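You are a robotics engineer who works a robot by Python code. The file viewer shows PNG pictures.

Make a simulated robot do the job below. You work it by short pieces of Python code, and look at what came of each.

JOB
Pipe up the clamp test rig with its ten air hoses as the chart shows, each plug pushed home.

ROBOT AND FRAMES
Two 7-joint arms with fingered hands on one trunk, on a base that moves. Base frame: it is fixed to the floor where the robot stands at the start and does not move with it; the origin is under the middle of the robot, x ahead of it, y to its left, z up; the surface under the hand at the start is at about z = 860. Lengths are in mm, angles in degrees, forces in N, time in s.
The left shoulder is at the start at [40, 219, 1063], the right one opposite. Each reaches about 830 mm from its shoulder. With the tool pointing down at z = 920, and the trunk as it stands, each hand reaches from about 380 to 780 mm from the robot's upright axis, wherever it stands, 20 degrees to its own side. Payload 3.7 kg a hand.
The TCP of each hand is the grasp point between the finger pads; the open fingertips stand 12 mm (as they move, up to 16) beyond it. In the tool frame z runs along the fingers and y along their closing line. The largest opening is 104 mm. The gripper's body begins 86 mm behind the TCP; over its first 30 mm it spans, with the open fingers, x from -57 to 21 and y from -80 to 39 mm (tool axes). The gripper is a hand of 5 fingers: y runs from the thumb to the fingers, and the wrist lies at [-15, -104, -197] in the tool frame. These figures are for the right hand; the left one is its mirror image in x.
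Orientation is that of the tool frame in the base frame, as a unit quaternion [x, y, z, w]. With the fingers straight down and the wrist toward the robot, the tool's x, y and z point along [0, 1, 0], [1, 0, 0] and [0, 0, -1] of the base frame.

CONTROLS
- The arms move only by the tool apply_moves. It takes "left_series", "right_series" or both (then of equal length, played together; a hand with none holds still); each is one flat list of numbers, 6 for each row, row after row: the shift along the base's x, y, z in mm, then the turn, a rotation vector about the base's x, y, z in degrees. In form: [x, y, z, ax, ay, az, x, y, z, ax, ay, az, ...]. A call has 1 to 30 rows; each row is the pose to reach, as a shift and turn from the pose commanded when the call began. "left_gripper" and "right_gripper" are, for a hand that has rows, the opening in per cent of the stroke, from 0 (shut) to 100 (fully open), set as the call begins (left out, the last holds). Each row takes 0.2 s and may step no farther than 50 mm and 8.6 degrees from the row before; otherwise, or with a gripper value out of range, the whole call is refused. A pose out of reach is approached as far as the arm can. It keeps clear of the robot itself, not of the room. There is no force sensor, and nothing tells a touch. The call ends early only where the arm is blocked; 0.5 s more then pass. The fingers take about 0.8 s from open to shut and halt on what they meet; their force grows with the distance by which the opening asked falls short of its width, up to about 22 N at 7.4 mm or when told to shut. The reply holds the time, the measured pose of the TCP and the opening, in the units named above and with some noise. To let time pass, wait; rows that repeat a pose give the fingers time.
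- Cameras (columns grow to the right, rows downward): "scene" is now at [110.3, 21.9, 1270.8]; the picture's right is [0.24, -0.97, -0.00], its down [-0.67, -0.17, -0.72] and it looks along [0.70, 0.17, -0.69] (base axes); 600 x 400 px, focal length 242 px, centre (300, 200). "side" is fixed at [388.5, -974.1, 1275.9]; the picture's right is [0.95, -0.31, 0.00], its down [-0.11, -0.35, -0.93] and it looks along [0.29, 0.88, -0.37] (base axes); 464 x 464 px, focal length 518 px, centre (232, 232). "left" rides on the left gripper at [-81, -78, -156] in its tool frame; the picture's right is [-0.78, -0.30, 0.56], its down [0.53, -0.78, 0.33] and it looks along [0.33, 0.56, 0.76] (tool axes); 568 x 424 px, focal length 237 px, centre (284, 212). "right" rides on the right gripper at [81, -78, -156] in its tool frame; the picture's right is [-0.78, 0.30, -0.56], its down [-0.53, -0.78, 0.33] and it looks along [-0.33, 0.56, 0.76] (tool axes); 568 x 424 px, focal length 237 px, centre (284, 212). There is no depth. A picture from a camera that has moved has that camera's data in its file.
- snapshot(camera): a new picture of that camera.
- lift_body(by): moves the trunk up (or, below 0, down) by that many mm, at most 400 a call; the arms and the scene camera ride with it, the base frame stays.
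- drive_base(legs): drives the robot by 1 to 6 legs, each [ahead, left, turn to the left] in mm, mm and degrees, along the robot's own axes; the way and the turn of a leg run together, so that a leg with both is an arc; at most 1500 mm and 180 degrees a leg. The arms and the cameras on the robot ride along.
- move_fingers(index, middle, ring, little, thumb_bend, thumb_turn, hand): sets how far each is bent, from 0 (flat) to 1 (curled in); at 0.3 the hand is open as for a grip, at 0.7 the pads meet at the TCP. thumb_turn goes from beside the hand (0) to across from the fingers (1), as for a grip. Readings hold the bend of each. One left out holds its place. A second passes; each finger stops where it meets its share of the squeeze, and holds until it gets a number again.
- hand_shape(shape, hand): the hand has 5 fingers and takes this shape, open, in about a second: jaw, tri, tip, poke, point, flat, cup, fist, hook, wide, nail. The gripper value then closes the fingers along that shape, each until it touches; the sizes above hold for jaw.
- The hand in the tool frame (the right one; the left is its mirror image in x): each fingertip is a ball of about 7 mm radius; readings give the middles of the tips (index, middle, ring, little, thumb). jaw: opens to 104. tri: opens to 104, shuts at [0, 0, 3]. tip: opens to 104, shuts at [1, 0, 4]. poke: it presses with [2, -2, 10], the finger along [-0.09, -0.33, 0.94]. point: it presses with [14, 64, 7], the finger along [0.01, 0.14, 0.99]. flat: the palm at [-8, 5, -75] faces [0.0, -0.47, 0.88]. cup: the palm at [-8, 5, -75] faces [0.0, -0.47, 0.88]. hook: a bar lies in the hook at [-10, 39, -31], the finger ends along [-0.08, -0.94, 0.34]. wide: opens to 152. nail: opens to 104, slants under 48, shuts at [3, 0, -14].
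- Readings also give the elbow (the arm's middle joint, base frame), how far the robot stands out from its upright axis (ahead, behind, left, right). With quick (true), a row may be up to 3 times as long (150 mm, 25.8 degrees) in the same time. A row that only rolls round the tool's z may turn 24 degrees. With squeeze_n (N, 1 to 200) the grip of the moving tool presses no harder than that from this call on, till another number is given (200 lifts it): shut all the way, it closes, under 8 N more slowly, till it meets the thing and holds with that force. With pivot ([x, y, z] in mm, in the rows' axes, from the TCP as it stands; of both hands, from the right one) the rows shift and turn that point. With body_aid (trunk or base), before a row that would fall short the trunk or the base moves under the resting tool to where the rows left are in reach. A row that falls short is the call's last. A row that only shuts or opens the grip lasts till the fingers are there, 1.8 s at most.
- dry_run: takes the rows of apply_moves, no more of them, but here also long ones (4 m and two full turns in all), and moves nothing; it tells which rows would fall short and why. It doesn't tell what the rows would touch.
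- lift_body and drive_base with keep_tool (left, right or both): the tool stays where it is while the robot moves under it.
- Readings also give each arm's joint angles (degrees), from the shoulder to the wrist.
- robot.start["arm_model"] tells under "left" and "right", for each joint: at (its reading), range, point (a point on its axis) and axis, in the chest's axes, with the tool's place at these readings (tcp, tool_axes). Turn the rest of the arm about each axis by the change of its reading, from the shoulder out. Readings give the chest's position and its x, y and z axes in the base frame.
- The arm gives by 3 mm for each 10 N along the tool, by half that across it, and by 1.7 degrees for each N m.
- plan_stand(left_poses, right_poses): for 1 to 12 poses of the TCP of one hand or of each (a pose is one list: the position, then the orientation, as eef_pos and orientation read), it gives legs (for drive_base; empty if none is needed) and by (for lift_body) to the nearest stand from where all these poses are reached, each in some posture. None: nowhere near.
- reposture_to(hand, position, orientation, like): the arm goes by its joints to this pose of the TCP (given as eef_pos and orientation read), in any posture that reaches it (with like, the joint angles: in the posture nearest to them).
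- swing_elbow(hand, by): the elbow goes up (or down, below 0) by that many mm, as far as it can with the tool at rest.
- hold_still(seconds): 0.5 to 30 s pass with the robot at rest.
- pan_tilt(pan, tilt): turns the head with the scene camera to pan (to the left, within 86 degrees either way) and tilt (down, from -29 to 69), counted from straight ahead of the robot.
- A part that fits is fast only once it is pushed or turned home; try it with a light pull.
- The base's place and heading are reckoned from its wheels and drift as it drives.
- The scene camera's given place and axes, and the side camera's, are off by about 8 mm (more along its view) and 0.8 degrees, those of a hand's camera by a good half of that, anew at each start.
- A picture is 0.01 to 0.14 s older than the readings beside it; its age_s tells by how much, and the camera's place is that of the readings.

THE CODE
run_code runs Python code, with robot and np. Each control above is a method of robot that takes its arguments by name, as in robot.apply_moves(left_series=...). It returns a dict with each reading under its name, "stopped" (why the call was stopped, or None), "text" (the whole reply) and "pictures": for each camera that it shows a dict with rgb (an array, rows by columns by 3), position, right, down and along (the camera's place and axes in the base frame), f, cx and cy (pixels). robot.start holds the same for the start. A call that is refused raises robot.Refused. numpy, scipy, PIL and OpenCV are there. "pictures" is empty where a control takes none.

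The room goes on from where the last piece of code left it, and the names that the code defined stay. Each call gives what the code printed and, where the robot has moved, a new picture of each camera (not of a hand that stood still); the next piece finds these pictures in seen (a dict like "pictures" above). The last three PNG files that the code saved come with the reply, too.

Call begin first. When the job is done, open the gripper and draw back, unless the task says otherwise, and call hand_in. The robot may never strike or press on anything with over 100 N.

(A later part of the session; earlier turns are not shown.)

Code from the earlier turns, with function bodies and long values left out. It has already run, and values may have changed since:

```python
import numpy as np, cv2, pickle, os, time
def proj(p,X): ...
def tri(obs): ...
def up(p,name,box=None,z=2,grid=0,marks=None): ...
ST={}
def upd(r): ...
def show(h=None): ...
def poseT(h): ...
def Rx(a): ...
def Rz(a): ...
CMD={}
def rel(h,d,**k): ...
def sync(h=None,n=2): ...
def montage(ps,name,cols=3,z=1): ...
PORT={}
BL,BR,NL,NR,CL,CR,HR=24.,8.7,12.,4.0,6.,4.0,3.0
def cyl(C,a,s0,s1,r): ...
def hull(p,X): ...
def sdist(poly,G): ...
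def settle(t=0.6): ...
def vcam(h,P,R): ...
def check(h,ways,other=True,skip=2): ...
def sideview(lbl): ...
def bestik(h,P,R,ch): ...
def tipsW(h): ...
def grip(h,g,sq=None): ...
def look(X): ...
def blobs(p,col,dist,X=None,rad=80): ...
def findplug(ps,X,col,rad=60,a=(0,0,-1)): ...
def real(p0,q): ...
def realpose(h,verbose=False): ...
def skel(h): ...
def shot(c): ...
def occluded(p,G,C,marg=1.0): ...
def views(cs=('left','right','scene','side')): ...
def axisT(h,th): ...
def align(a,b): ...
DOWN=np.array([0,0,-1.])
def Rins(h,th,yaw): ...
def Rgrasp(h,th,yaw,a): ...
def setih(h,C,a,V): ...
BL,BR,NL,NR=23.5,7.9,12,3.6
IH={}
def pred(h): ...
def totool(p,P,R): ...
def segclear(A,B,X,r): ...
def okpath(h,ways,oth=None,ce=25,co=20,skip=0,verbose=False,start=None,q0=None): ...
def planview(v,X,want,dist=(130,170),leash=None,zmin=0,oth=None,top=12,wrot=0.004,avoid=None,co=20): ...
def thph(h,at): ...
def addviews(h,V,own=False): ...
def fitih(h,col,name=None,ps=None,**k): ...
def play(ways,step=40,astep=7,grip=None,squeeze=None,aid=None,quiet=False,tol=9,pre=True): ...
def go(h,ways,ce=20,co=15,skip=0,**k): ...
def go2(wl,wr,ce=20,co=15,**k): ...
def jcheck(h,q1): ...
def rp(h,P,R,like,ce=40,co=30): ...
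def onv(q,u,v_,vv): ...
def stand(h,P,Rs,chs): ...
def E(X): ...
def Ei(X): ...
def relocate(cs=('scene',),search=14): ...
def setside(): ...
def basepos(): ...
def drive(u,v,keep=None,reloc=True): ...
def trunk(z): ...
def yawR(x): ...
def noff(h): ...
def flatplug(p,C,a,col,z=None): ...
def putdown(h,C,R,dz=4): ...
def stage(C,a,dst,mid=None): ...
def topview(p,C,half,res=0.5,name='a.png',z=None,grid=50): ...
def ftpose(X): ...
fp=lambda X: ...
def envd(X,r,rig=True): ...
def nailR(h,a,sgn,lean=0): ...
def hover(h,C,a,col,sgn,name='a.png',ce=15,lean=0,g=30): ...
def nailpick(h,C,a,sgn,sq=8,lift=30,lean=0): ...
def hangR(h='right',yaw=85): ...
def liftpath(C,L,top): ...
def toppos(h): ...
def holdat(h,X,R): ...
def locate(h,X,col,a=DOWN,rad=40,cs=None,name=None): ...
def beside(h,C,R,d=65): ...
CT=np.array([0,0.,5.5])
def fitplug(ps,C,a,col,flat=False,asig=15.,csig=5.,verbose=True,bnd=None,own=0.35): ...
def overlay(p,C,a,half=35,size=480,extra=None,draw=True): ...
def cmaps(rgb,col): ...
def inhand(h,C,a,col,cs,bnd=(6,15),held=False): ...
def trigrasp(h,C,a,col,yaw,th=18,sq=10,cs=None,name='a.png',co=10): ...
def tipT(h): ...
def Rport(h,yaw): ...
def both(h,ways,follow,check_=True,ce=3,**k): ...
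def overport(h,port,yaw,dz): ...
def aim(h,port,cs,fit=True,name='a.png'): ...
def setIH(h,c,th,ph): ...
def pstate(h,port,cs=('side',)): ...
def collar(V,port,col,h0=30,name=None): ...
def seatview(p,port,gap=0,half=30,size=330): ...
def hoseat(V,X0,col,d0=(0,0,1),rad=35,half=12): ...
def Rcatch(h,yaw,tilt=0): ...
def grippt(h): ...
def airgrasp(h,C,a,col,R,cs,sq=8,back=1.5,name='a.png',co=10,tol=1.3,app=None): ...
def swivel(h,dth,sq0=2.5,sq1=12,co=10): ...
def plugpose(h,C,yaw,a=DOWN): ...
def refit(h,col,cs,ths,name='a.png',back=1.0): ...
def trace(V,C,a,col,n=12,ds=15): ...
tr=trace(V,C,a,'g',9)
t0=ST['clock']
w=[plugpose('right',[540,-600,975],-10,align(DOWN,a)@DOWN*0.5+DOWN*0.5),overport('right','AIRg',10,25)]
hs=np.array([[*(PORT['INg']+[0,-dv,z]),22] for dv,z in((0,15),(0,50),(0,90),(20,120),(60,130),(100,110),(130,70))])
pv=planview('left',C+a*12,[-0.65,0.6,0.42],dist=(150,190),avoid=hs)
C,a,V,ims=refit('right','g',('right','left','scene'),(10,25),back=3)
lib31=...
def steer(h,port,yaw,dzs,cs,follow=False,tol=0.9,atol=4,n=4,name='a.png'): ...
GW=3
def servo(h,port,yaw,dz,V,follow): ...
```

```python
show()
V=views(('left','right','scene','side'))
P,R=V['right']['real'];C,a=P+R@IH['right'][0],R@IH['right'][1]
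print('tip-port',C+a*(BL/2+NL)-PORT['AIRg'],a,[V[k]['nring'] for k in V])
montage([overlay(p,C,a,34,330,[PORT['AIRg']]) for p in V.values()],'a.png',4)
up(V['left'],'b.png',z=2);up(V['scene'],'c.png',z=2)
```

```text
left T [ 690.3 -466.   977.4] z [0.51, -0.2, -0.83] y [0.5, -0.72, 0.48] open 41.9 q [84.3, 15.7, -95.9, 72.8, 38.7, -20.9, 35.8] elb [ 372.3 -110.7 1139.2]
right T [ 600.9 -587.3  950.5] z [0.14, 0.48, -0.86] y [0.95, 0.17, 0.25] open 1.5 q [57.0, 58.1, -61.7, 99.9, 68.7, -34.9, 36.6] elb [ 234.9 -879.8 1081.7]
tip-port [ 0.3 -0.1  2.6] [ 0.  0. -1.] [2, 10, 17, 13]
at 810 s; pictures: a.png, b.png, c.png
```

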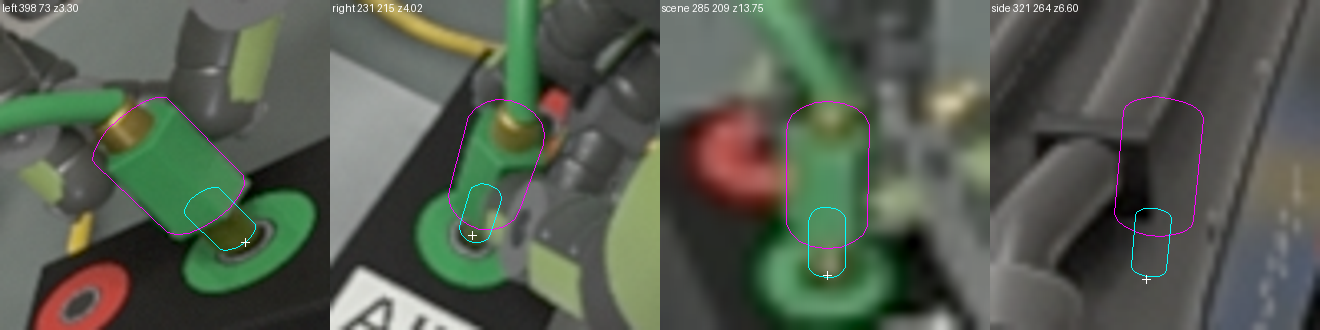

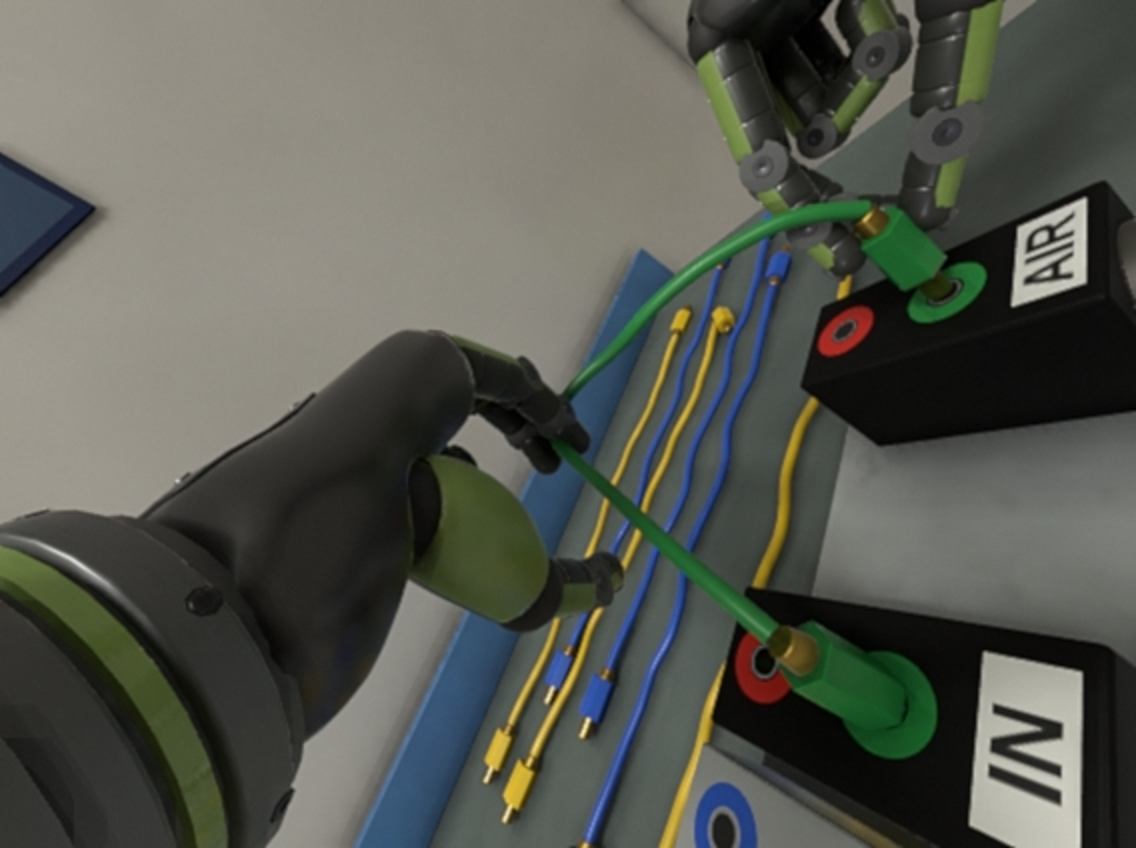

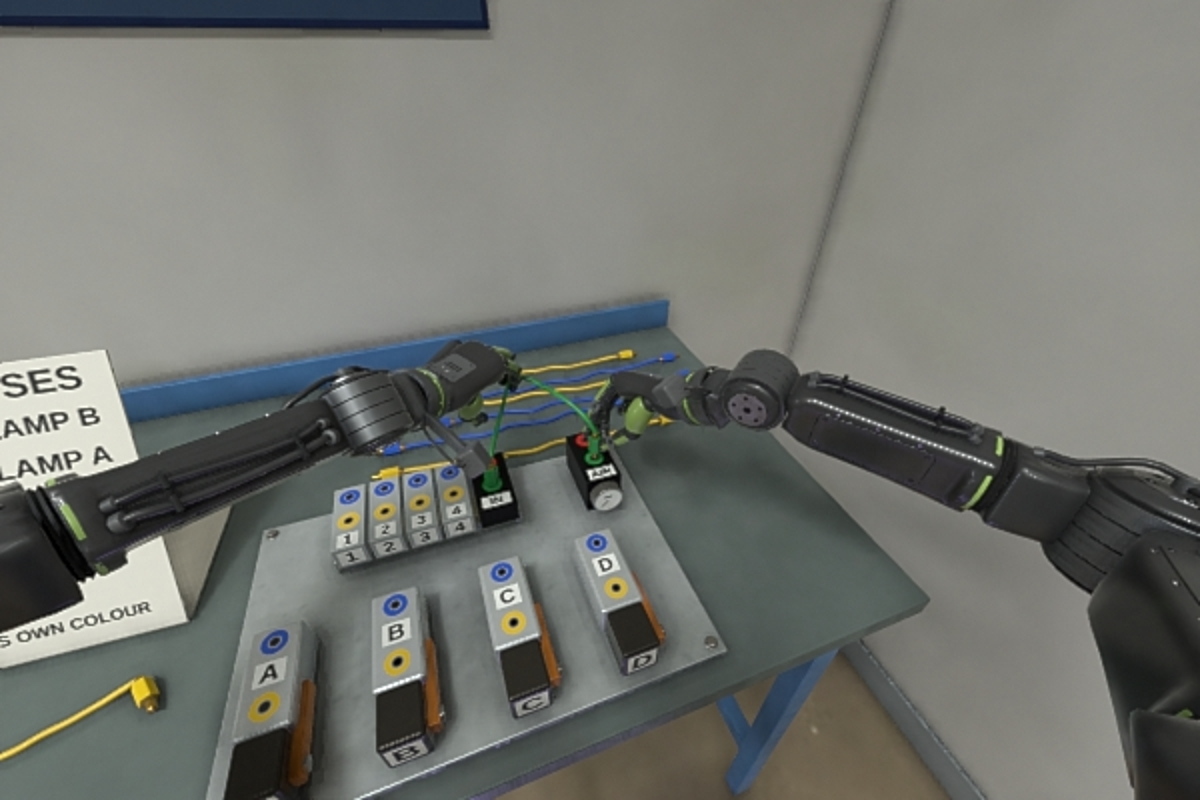

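```python
ims=[]
for dz in (-3,-3,-3):
    rel('right',[0,0,dz],step=3);settle(0.5)
    V,e,lag=pstate('right','AIRg',('left',))
    P,R=V['right']['real'];C,a=P+R@IH['right'][0],R@IH['right'][1]
    ims+=[overlay(V[k],C,a,34,330,[PORT['AIRg']]) for k in('left','right')]
    if lag[2]>2.5: break
montage(ims,'a.png',4)
```

```text
tip [-1.5  2.  -0.6] lag [-2.5  1.3  2.3] tips [ 9.8 14.   7.2] [-8.6  0.5  2. ] [-1.3 -8.5  2.3] open 1.5
tip [-1.7  2.3 -0.9] lag [-1.4  2.5  4. ] tips [ 9.8 14.   7.2] [-8.6  0.5  2. ] [ 0.4 -9.1  2.2] open 1.9
at 812 s; pictures: scene, right, side, a.png
```

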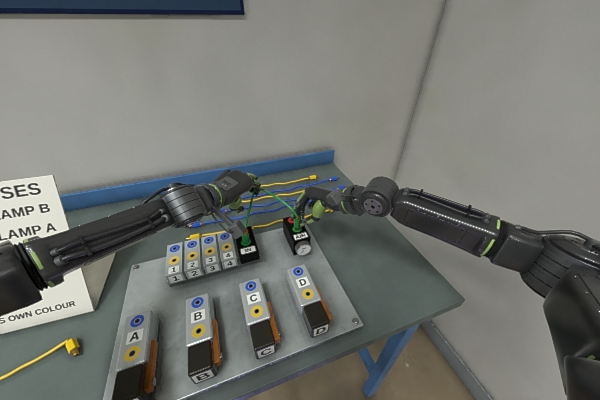

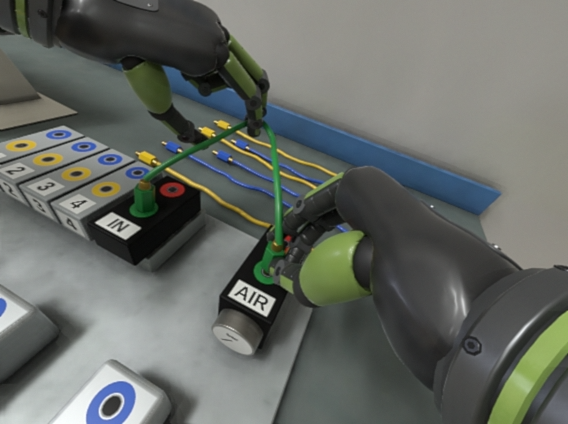

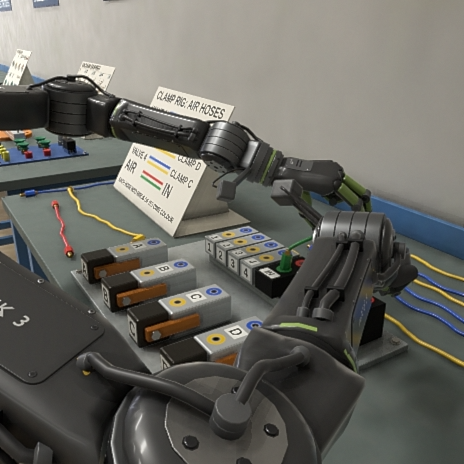

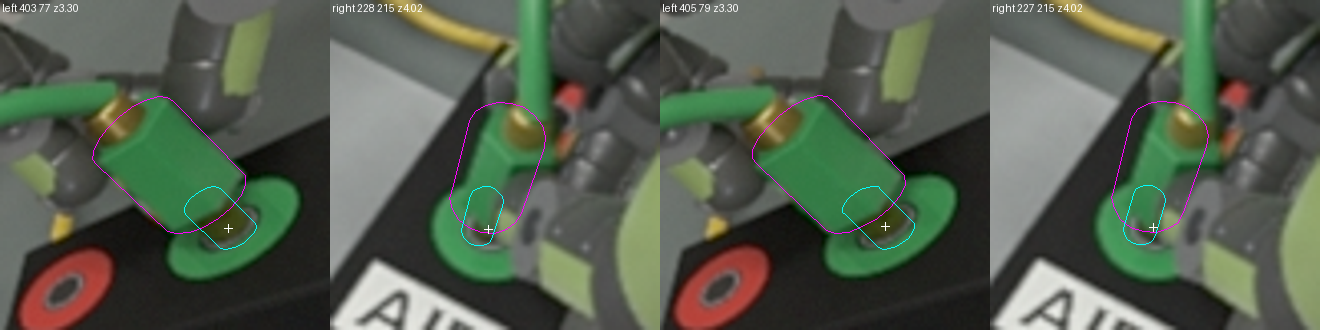

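```python
V=views(('right','left','scene'));P,R=V['right']['real'];C,a=P+R@IH['right'][0],R@IH['right'][1]
C,a=fitplug(list(V.values()),C,a,'g',bnd=(5,12))
print('tip',C+a*(BL/2+NL)-PORT['AIRg'],'c',R.T@(C-P),thph('right',R.T@a),CMD['right'][0],poseT('right')[0],P)
montage([overlay(p,C,a,30,420,[PORT['AIRg']]) for p in V.values()]+[overlay(p,C,None,30,420) for p in V.values()],'a.png',3)
```

```text
plug [ 599.8 -576.8  940.6] [0.027, -0.089, -0.996] rms 0.28
tip [ 0.5 -1.4  0.1] c [3.6 0.5 9.8] (np.float64(32.388652324839924), np.float64(-14.347447766772042)) [ 601.2 -587.4  942.3] [ 599.7 -584.9  946.3] [ 598.8 -584.7  947.4]
at 812 s; pictures: a.png
```

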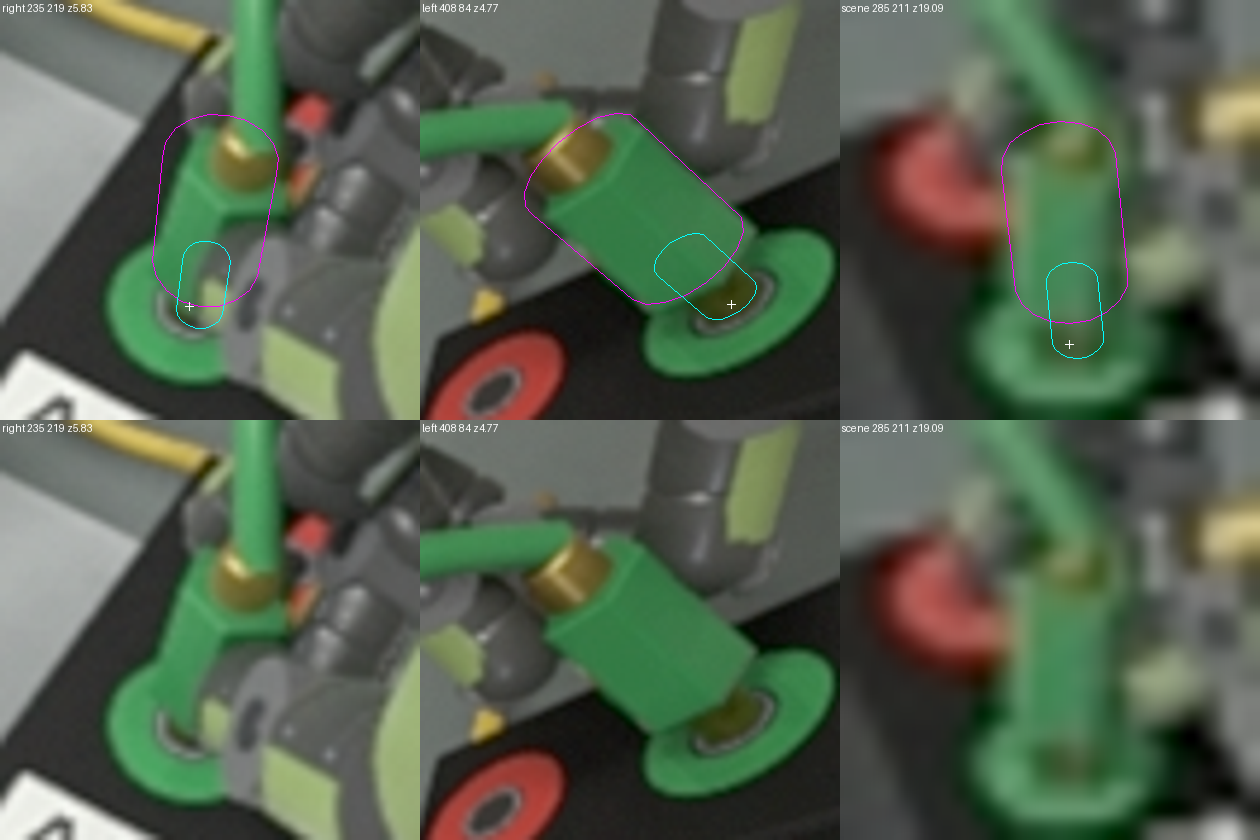

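```python
s='''
def depth(V,port,col=None,rng=(-1,14)):
    """gap between body and port face for a plug standing in the port"""
    col=col or port[-1];X=PORT[port];out=[]
    for c,p in V.items():
        uv=proj(p,X+[0,0,16]);sc_=p['f']/((X-p['position'])@p['along']);r=int(28*sc_)+2;H,W_=p['rgb'].shape[:2]
        if sc_<0 or uv[0]-r<0 or uv[1]-r<0 or uv[0]+r>=W_ or uv[1]+r>=H: continue
        xs=np.arange(int(uv[0])-r,int(uv[0])+r);ys=np.arange(int(uv[1])-r,int(uv[1])+r)
        G_=np.stack(np.meshgrid(xs+.5,ys+.5),-1).reshape(-1,2);B,Y=cmaps(p['rgb'][ys[0]:ys[-1]+1,xs[0]:xs[-1]+1].reshape(-1,3),col)
        ok=~occluded(p,G_,X+[0,0,24],0);gs=np.arange(rng[0],rng[1],0.25);sc=[]
        for g in gs:
            m=1/(1+np.exp(np.clip(sdist(hull(p,cyl(X+[0,0,g+BL+3],DOWN,-3,3,CR)),G_)/0.45,-30,30)));sc.append(((m-Y)**2-Y**2)[ok].sum())
        out.append((c,float(gs[int(np.argmin(sc))]),round(float(-min(sc)/sc_**2))))
    return out
'''
open('lib32.py','w').write(s);exec(s)
sync('left',1)
rel('left',[-14,4,6],step=8);settle(0.6)
V=views(('right','left','scene'));print(depth(V,'AIRg'),depth(V,'INg'),[V[k]['nring'] for k in V],poseT('right')[0]-CMD['right'][0])
montage([seatview(p,'AIRg',6) for p in V.values()],'a.png',3)
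```

```text
[('right', 13.75, -5), ('left', 10.5, 39), ('scene', -1.0, -48)] [('right', 1.0, -29), ('left', 5.5, 23), ('scene', 13.75, 0)] [9, 1, 17] [0.6 0.7 1.5]
at 814 s; pictures: scene, left, side, a.png
```

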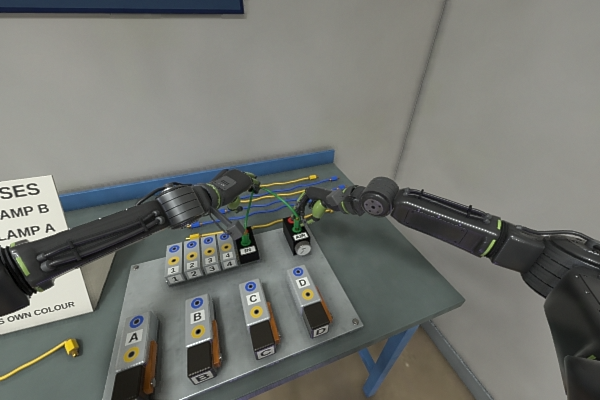

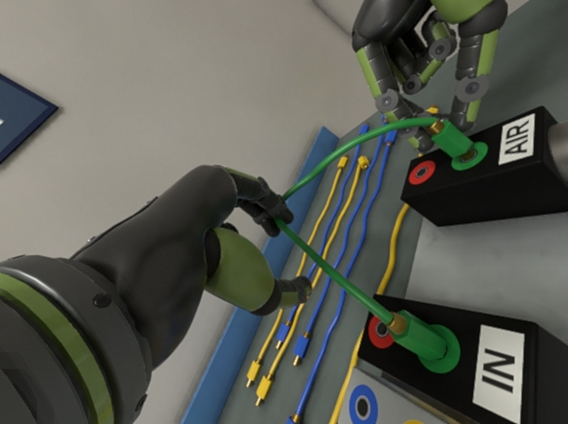

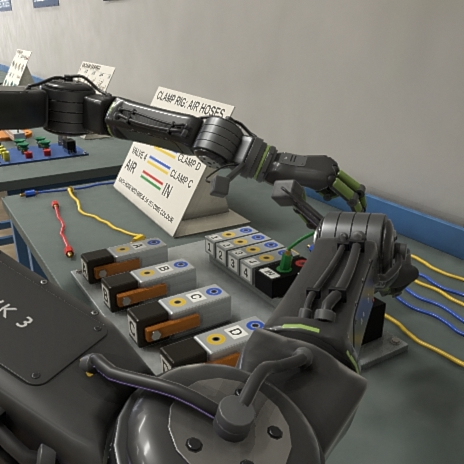

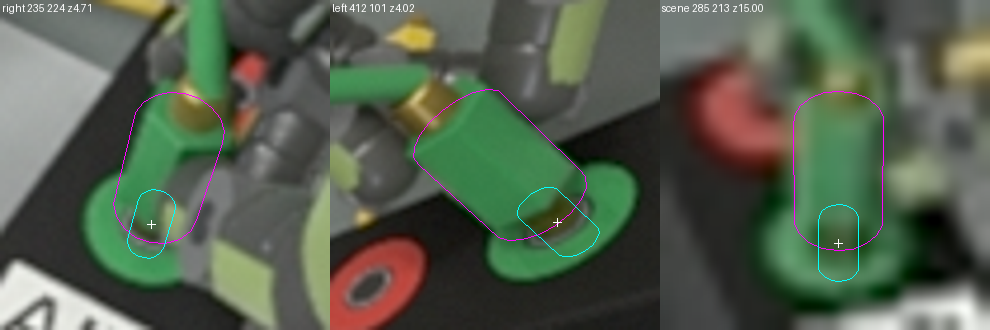

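```python
rel('left',[-8,3,4],step=8)
ims=[]
for dz in (-2.5,-2):
    rel('right',[0,0,dz],step=3);settle(0.6)
    V,e,lag=pstate('right','AIRg',('left',))
    ims+=[seatview(V[k],'AIRg',5.5) for k in('left','right')]
    if lag[2]>3.3: break
montage(ims,'a.png',4)
```

```text
tip [ 1.1  0.2 -5.9] lag [0.1 0.4 2.6] tips [ 9.8 14.   7.2] [-8.6  0.5  2. ] [ 0.4 -9.1  2.2] open 1.9
tip [-1.1  1.7 -5.8] lag [-0.8  1.3  4.1] tips [ 9.8 14.   7.2] [-8.6  0.5  2. ] [ 0.4 -9.1  2.2] open 1.9
at 817 s; pictures: scene, right, left, side, a.png
```

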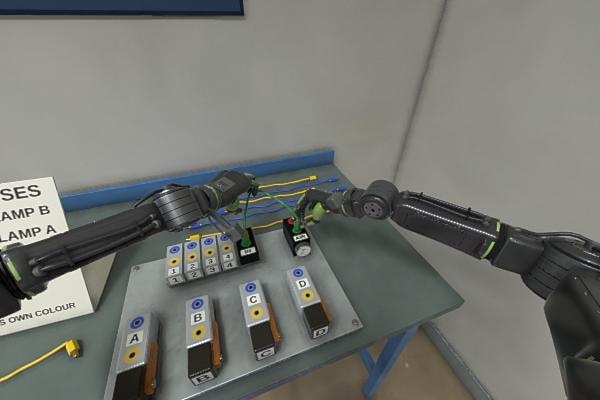

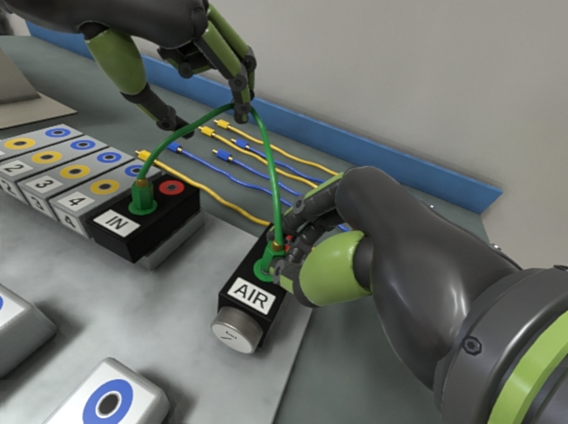

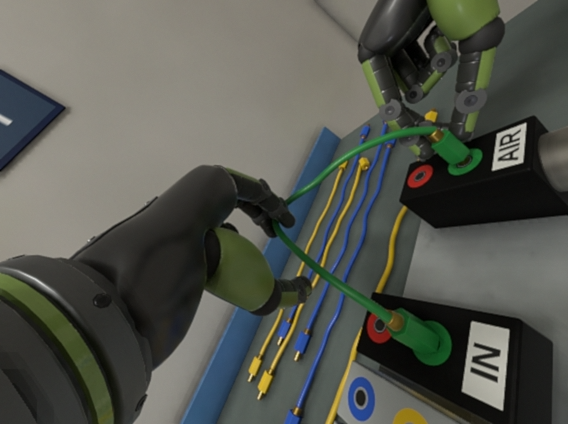

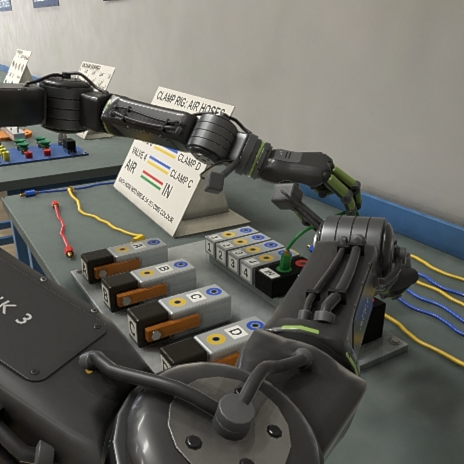

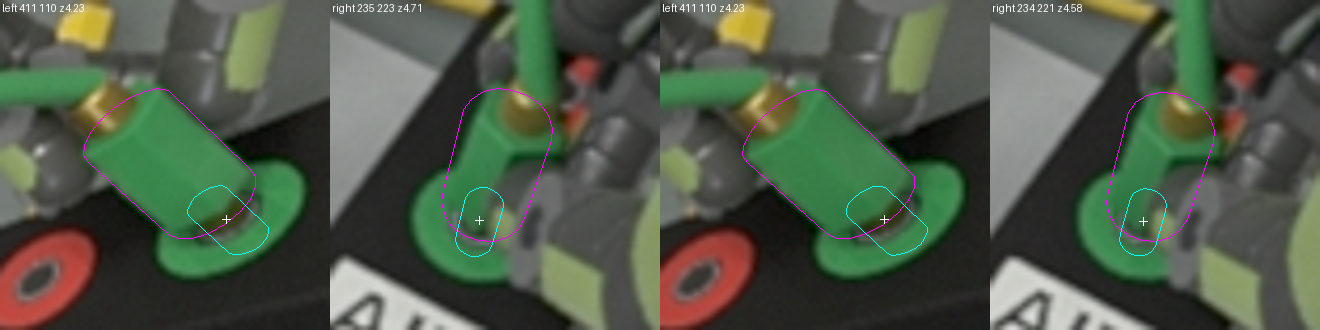

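```python
rel('right',[0,0,1.5],step=3)
rel('left',[-14,8,22],step=8);settle(0.5)
p1=shot('right')
rel('left',[-10,12,25],step=10);settle(0.5)
p2=shot('right')
montage([p1,p2],'a.png',2)
```

```text
at 821 s; pictures: scene, left, side, a.png
```

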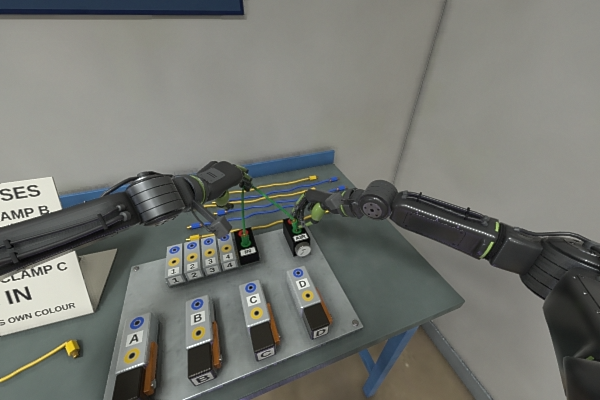

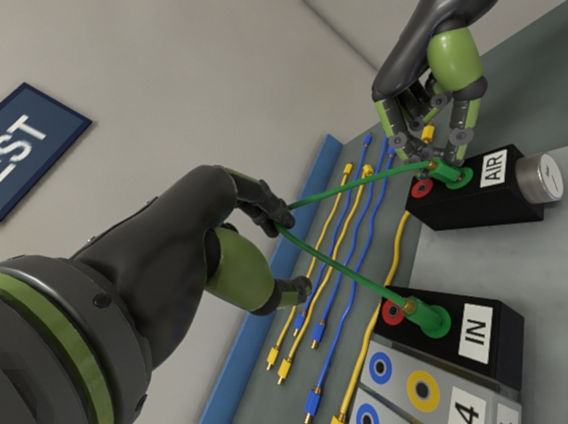

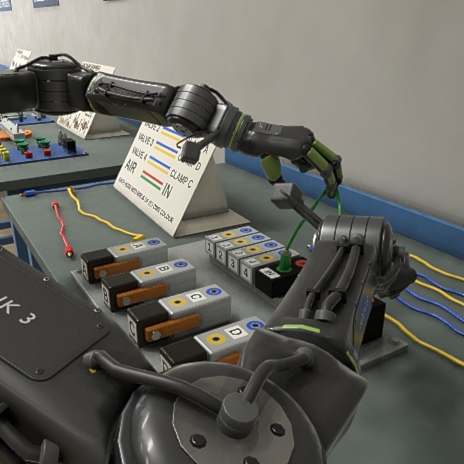

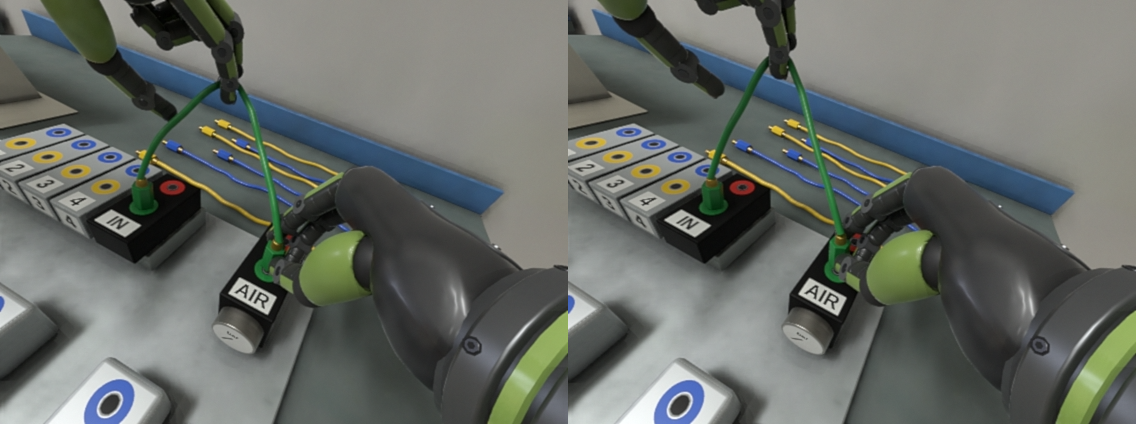

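```python
rel('left',[0,-14,-16],step=8)
print({k:v for k,v in ST.items() if 'bend' in k or 'finger' in k})
upd(robot.move_fingers(hand='left',index=0.0,middle=0.62));settle(0.5)
print(ST['left_fingertips'])
p1=shot('right');p2=shot('left')
montage([p1,p2],'a.png',2)
```

```text
{'left_bend': [0.52, 0.53, 0.95, 0.96, 0.55, 1.0], 'left_fingertips': [[-9.2, 29.3, 3.9], [8.2, 29.6, 3.7], [24.6, -6.7, -54.9], [35.7, -8.2, -62.1], [-0.3, -28.7, 3.0]], 'right_bend': [0.7, 0.72, 1.0, 1.0, 0.69, 1.0], 'right_fingertips': [[9.2, 3.0, 4.4], [-8.5, -1.7, 2.3], [-24.7, -3.7, -65.5], [-37.1, -6.2, -70.0], [2.0, -4.7, 1.8]]}
[[-7.0, 36.7, 5.5], [11.1, 17.3, 4.0], [24.6, -6.7, -54.9], [35.7, -8.2, -62.1], [-0.3, -28.7, 3.0]]
at 828 s; pictures: scene, right, left, side, a.png
```

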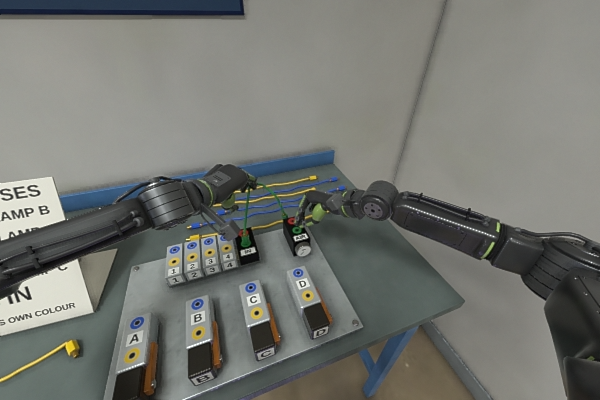

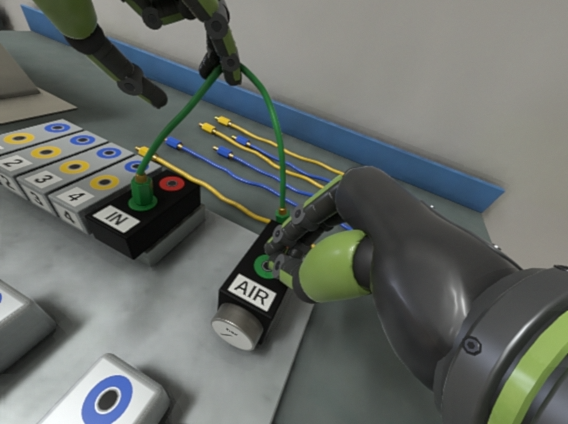

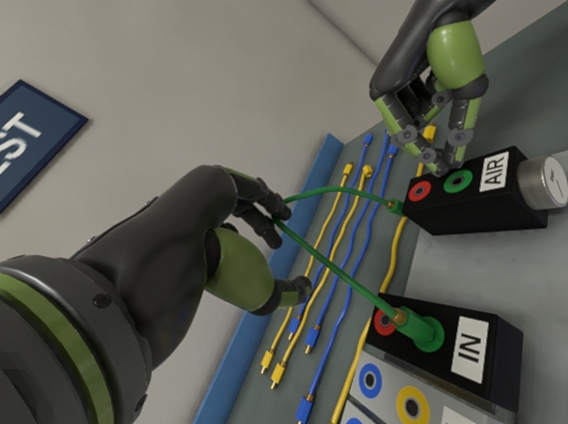

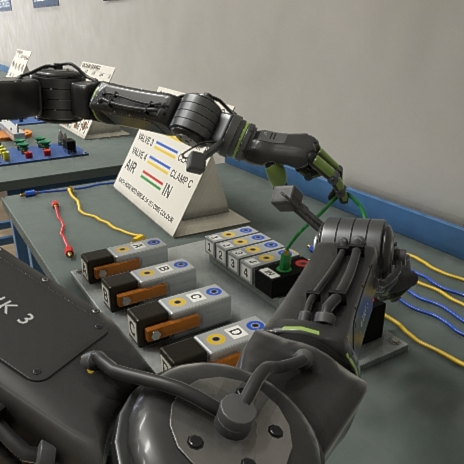

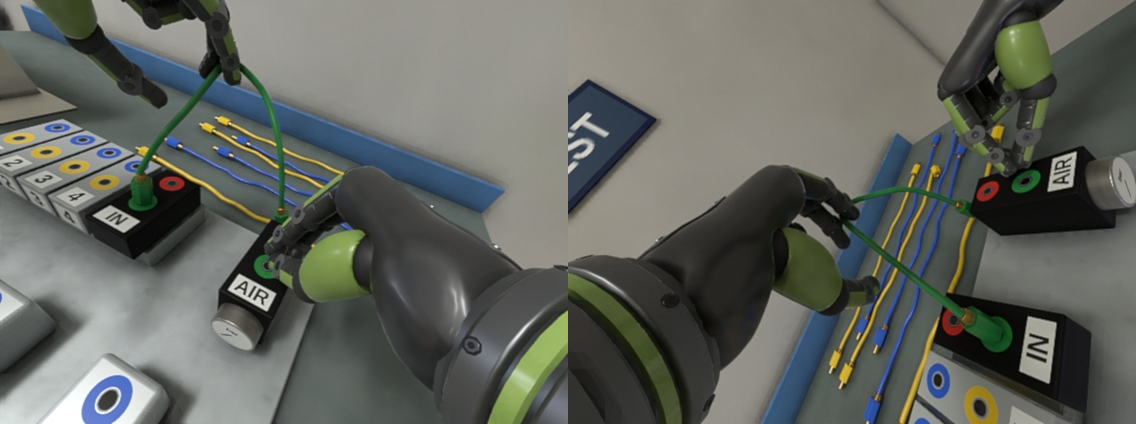

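```python
sync('right',1)
go('right',(CMD['right'][0]+[10,-60,35],CMD['right'][1]),ce=0,skip=2,grip=40,step=15);settle(0.6)
V=views(('right','left','scene','side'))
up(V['right'],'b.png',z=2,grid=20)
up(V['left'],'c.png',(250,130,480,330),z=4,grid=20)
print(tipsW('left'),PORT['INg'],PORT['AIRg'])
try:
    C,a=findplug([V['right'],V['left']],E([665,-585,885]),'g',45)
    montage([overlay(p,C,a,40,300) for p in V.values()],'a.png',4)
except Exception as e: print(e)
```

```text
[[ 666.6 -484.8 1031.4]
 [ 668.1 -458.5 1028.2]
 [ 634.7 -421.1 1069.5]
 [ 637.8 -411.1 1077.7]
 [ 635.9 -433.5 1004. ]] [ 595.8 -440.6  916.9] [ 599.9 -577.5  916.9]
not found [[(np.float64(232.33333333333334), np.float64(222.66666666666666), np.float64(113.71149004405922))], []]
cannot unpack non-iterable NoneType object
at 831 s; pictures: scene, right, side, b.png, c.png
```

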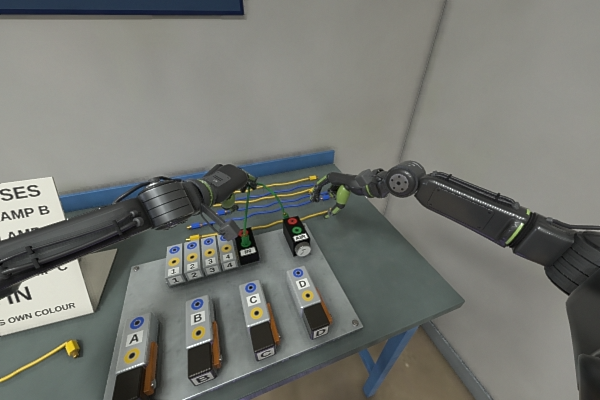

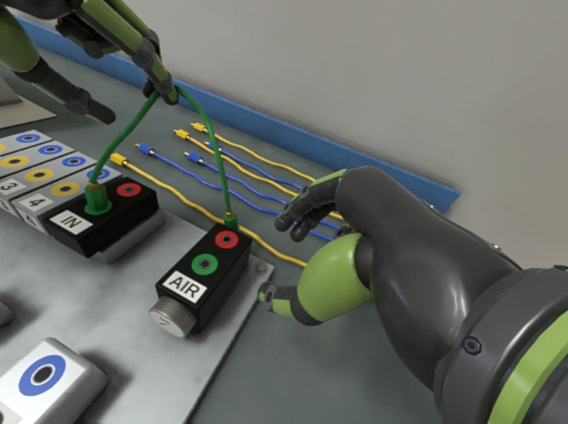

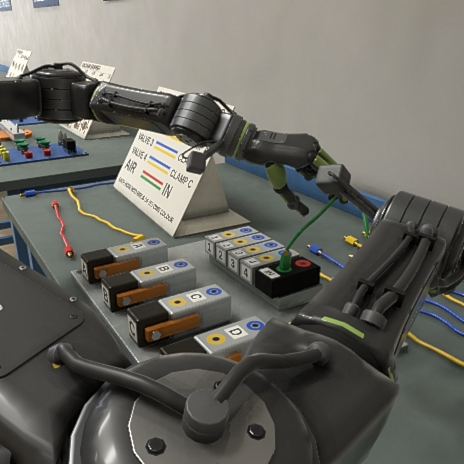

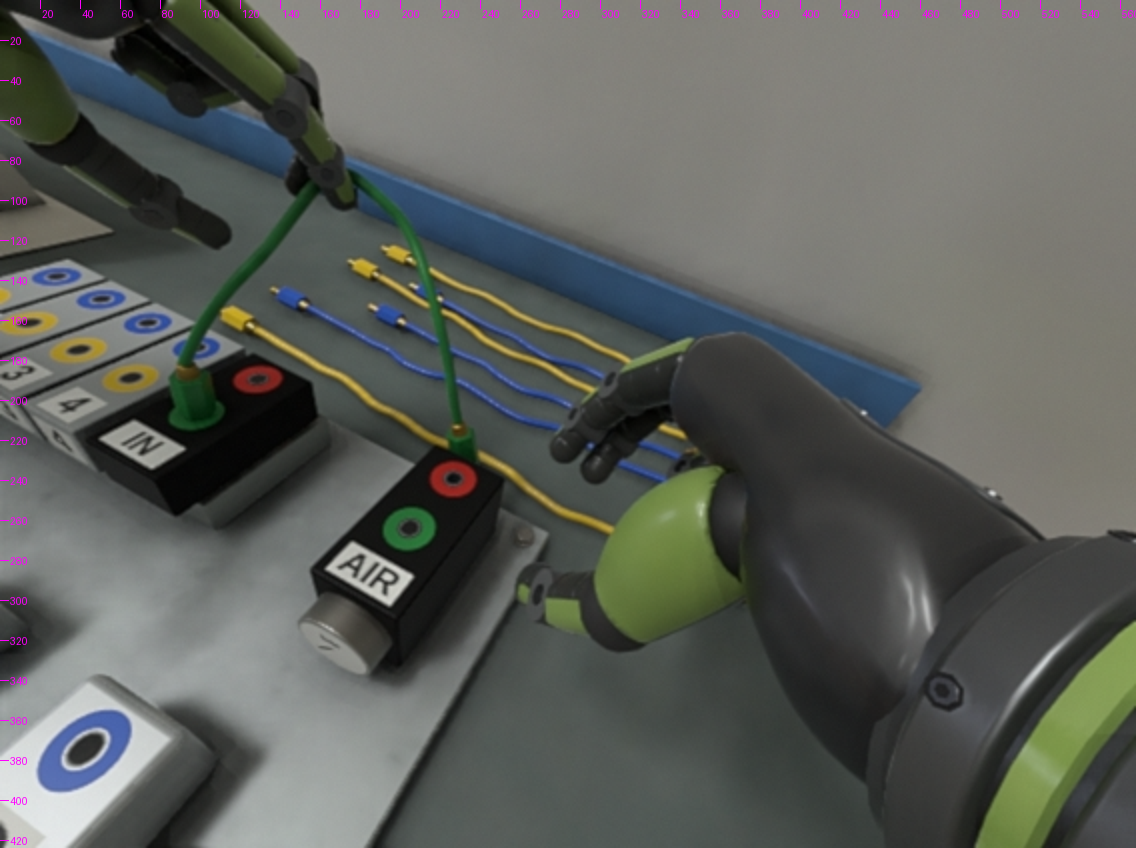

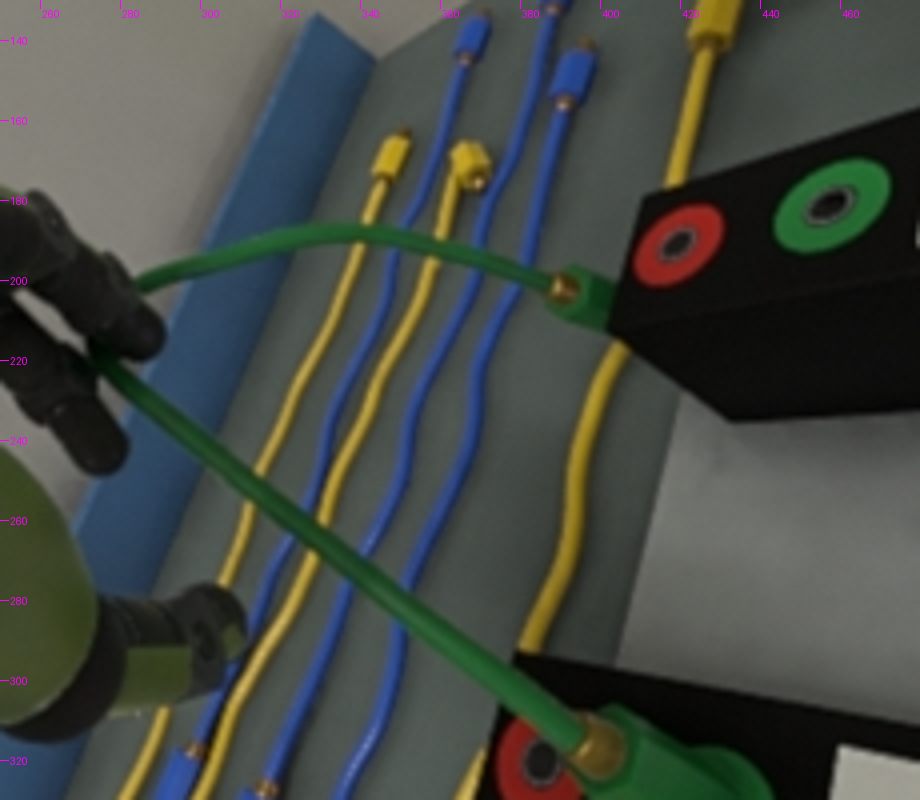

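```python
Xc,e=tri([(V['right'],229.3,214.5),(V['left'],391,202)]);print(Xc,e)
C,a=fitplug([V['right'],V['left'],V['scene']],Xc+[0,0,-15],DOWN,'g',bnd=(5,25))
tr=trace({k:V[k] for k in('right','left','scene')},C,a,'g',n=16)
for X,d in tr: print(X,np.round(d,2).tolist())
up(V['right'],'a.png',(60,60,300,300),z=3,marks=[proj(V['right'],X) for X,d in tr])
```

```text
[ 662.2 -561.7  927. ] [np.float64(0.4125827264669559), np.float64(0.4643911699562203)]
plug [ 665.5 -565.   917. ] [0.377, -0.3, -0.876] rms 0.335
Traceback (most recent call last):
  File "code113", line 3, in <module>
    tr=trace({k:V[k] for k in('right','left','scene')},C,a,'g',n=16)
ValueError: zero-size array to reduction operation minimum which has no identity
at 831 s; pictures: none, as the robot has not moved
```

```python
sync('left',1)
O=PORT['INg']+[0,0,30];P0,R0=CMD['left']
def about(O,D,PR): return (O+D@(PR[0]-O),D@PR[1])
w=[about(O,Rx(-12),(P0,R0)),about(O,Rx(-24),(P0,R0))]
go('right',(CMD['right'][0]+[-15,-30,10],CMD['right'][1]),ce=0,skip=2,step=15)
check('left',w)
go('left',w,astep=4,step=12);settle(0.6)
V=views(('right','left','scene'))
C,a=findplug(list(V.values()),O+Rx(-24)@(np.array([662,-563,912])-O),'g',45)
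montage([overlay(p,C,a,40,300) for p in V.values()],'a.png',4)
```

```text
left ikerr 0.0 env (88.7, 'valves', 5) other (207.5, (3, 3)) q [ 66.4  30.9 -73.9  90.3  20.3 -15.   52.1] elb [ 320.5  -34.  1068.6]
blob [ 645.1 -559.8  960.3] err 2.2 ['right', 'left', 'scene']
plug [ 647.2 -559.6  962.1] [-0.124, -0.52, -0.845] rms 0.215
at 835 s; pictures: scene, right, left, side, a.png
```

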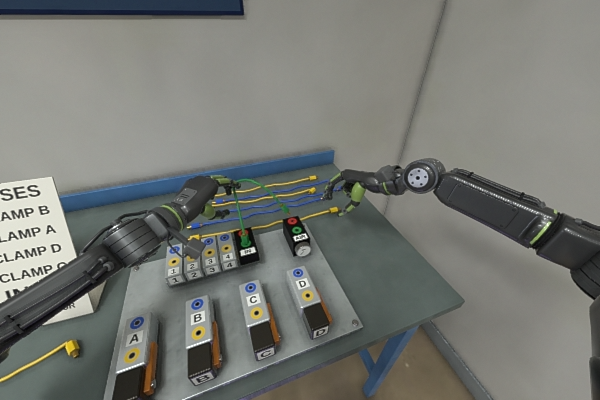

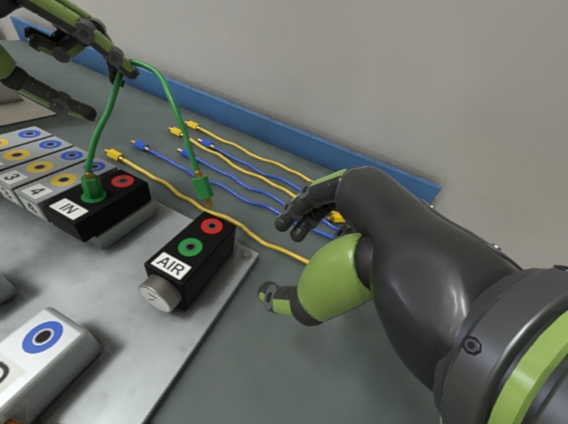

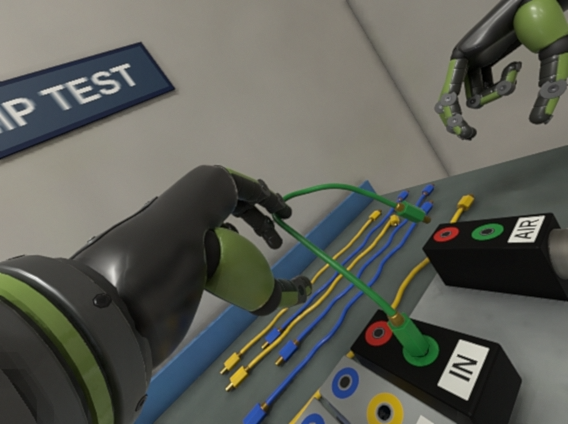

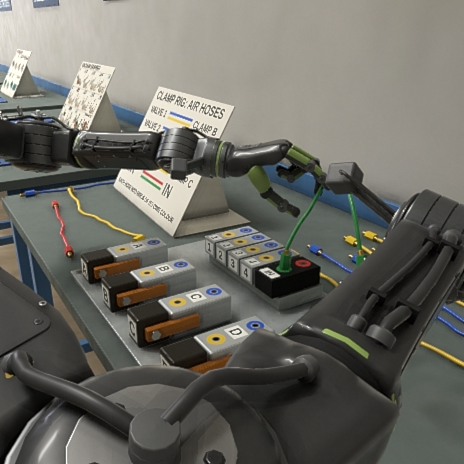

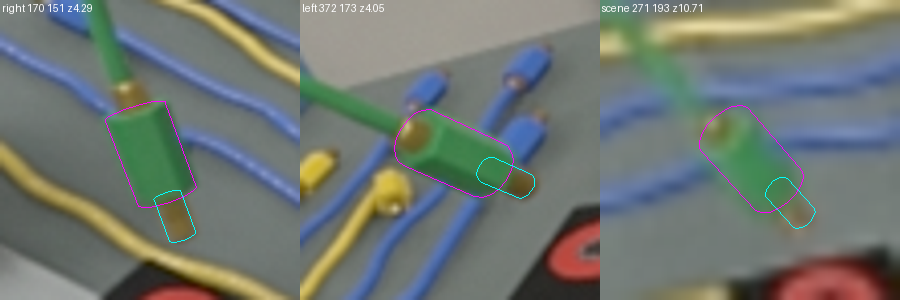

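```python
P0,R0=CMD['left'];wedge=P0+R0@[1,27,-9];print('wedge',wedge,np.linalg.norm(wedge-O))
D=Rz(-8)@Rx(10);Cn=PORT['AIRg']+[0,2,42]
f=lambda X:Cn+D@(X-C)
print(f(wedge),np.linalg.norm(f(wedge)-O),D@a)
go('left',(f(P0),D@R0),astep=4,step=12);settle(0.6)
V=views(('right','left','scene'))
C,a=findplug(list(V.values()),Cn,'g',30,D@a)
montage([overlay(p,C,a,40,300) for p in V.values()],'a.png',4)
```

```text
wedge [ 659.6 -428.9 1044.8] 117.4475639355261
[ 628.2 -464.  1063. ] 122.82596303159 [-0.2 -0.3 -0.9]
blob [ 594.  -575.6  958.7] err 2.6 ['right', 'left', 'scene']
plug [ 595.1 -575.9  960.2] [-0.198, -0.418, -0.887] rms 0.207
at 839 s; pictures: scene, left, side, a.png
```

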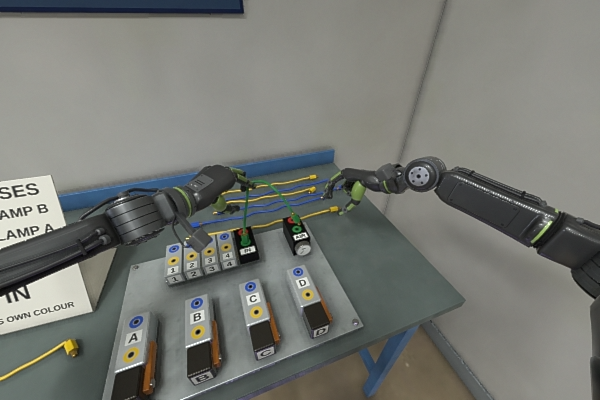

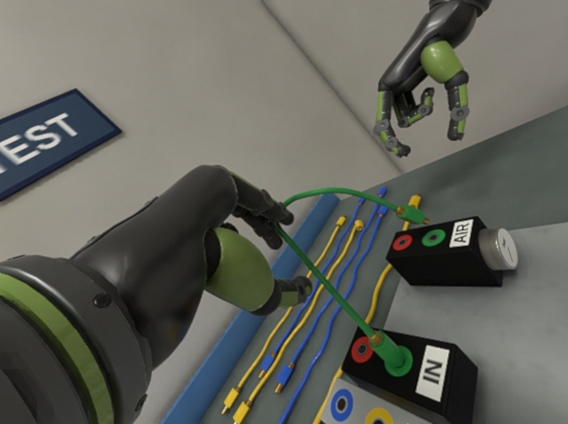

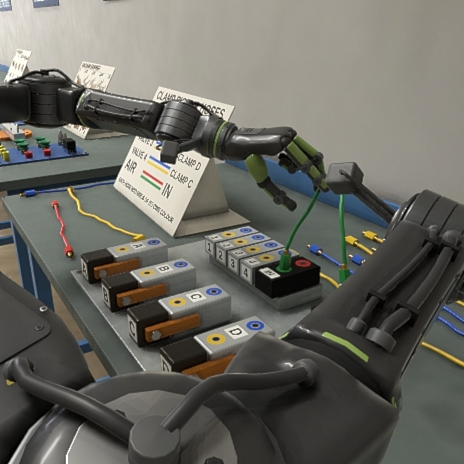

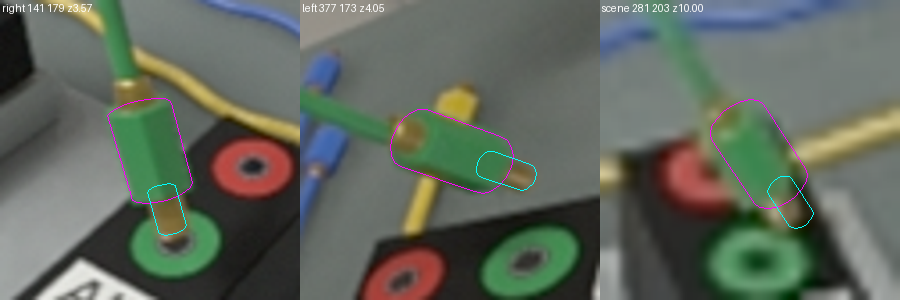

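```python
R=Rgrasp('right',20,10,a)
w=[beside('right',C,R,60)]
check('right',w+[(C-R@CT,R)],skip=2)
go('right',w,ce=10,co=10,grip=40);settle(0.5)
C,a,V,ims=locate('right',C,'g',a,25,('right','left','scene'),'b.png')
C,a=trigrasp('right',C,a,'g',10,th=20,cs=('right','left','scene'))
```

```text
right ikerr 0.0 env (50.6, 'air', 2) other (24.8, (17, 4)) q [ 80.7  35.3 -73.3  83.9  65.2 -85.5  38.8] elb [ 341.1 -786.  1134.5]
blob [ 591.6 -574.6  959.7] err 1.8 ['right', 'left', 'scene']
plug [ 595.3 -574.8  960.5] [-0.242, -0.393, -0.887] rms 0.161
at [ 595.3 -574.8  960.5] axis [-0.24, -0.39, -0.89] tilt 27
right in tool [1.8 1.3 6.1] tip [-5.8  1.3 28.6] th 18.5 ph 0.1 open 40.8 tips y [ 28.3  28.4 -28.3] rings [2, 5, 15]
right in tool [ 0.9 -1.   4.4] tip [-6.9 -0.9 26.8] th 19.1 ph 0.3 open 40.8 tips y [ 28.3  28.4 -28.3] rings [3, 5, 15]
right in tool [-0.3 -1.2  5.8] tip [-6.2 -3.6 28.6] th 14.6 ph -5.7 open 5.3 tips y [  9.9   8.2 -12. ] rings [3, 5, 15]
at 851 s; pictures: scene, right, side, b.png, a.png
```

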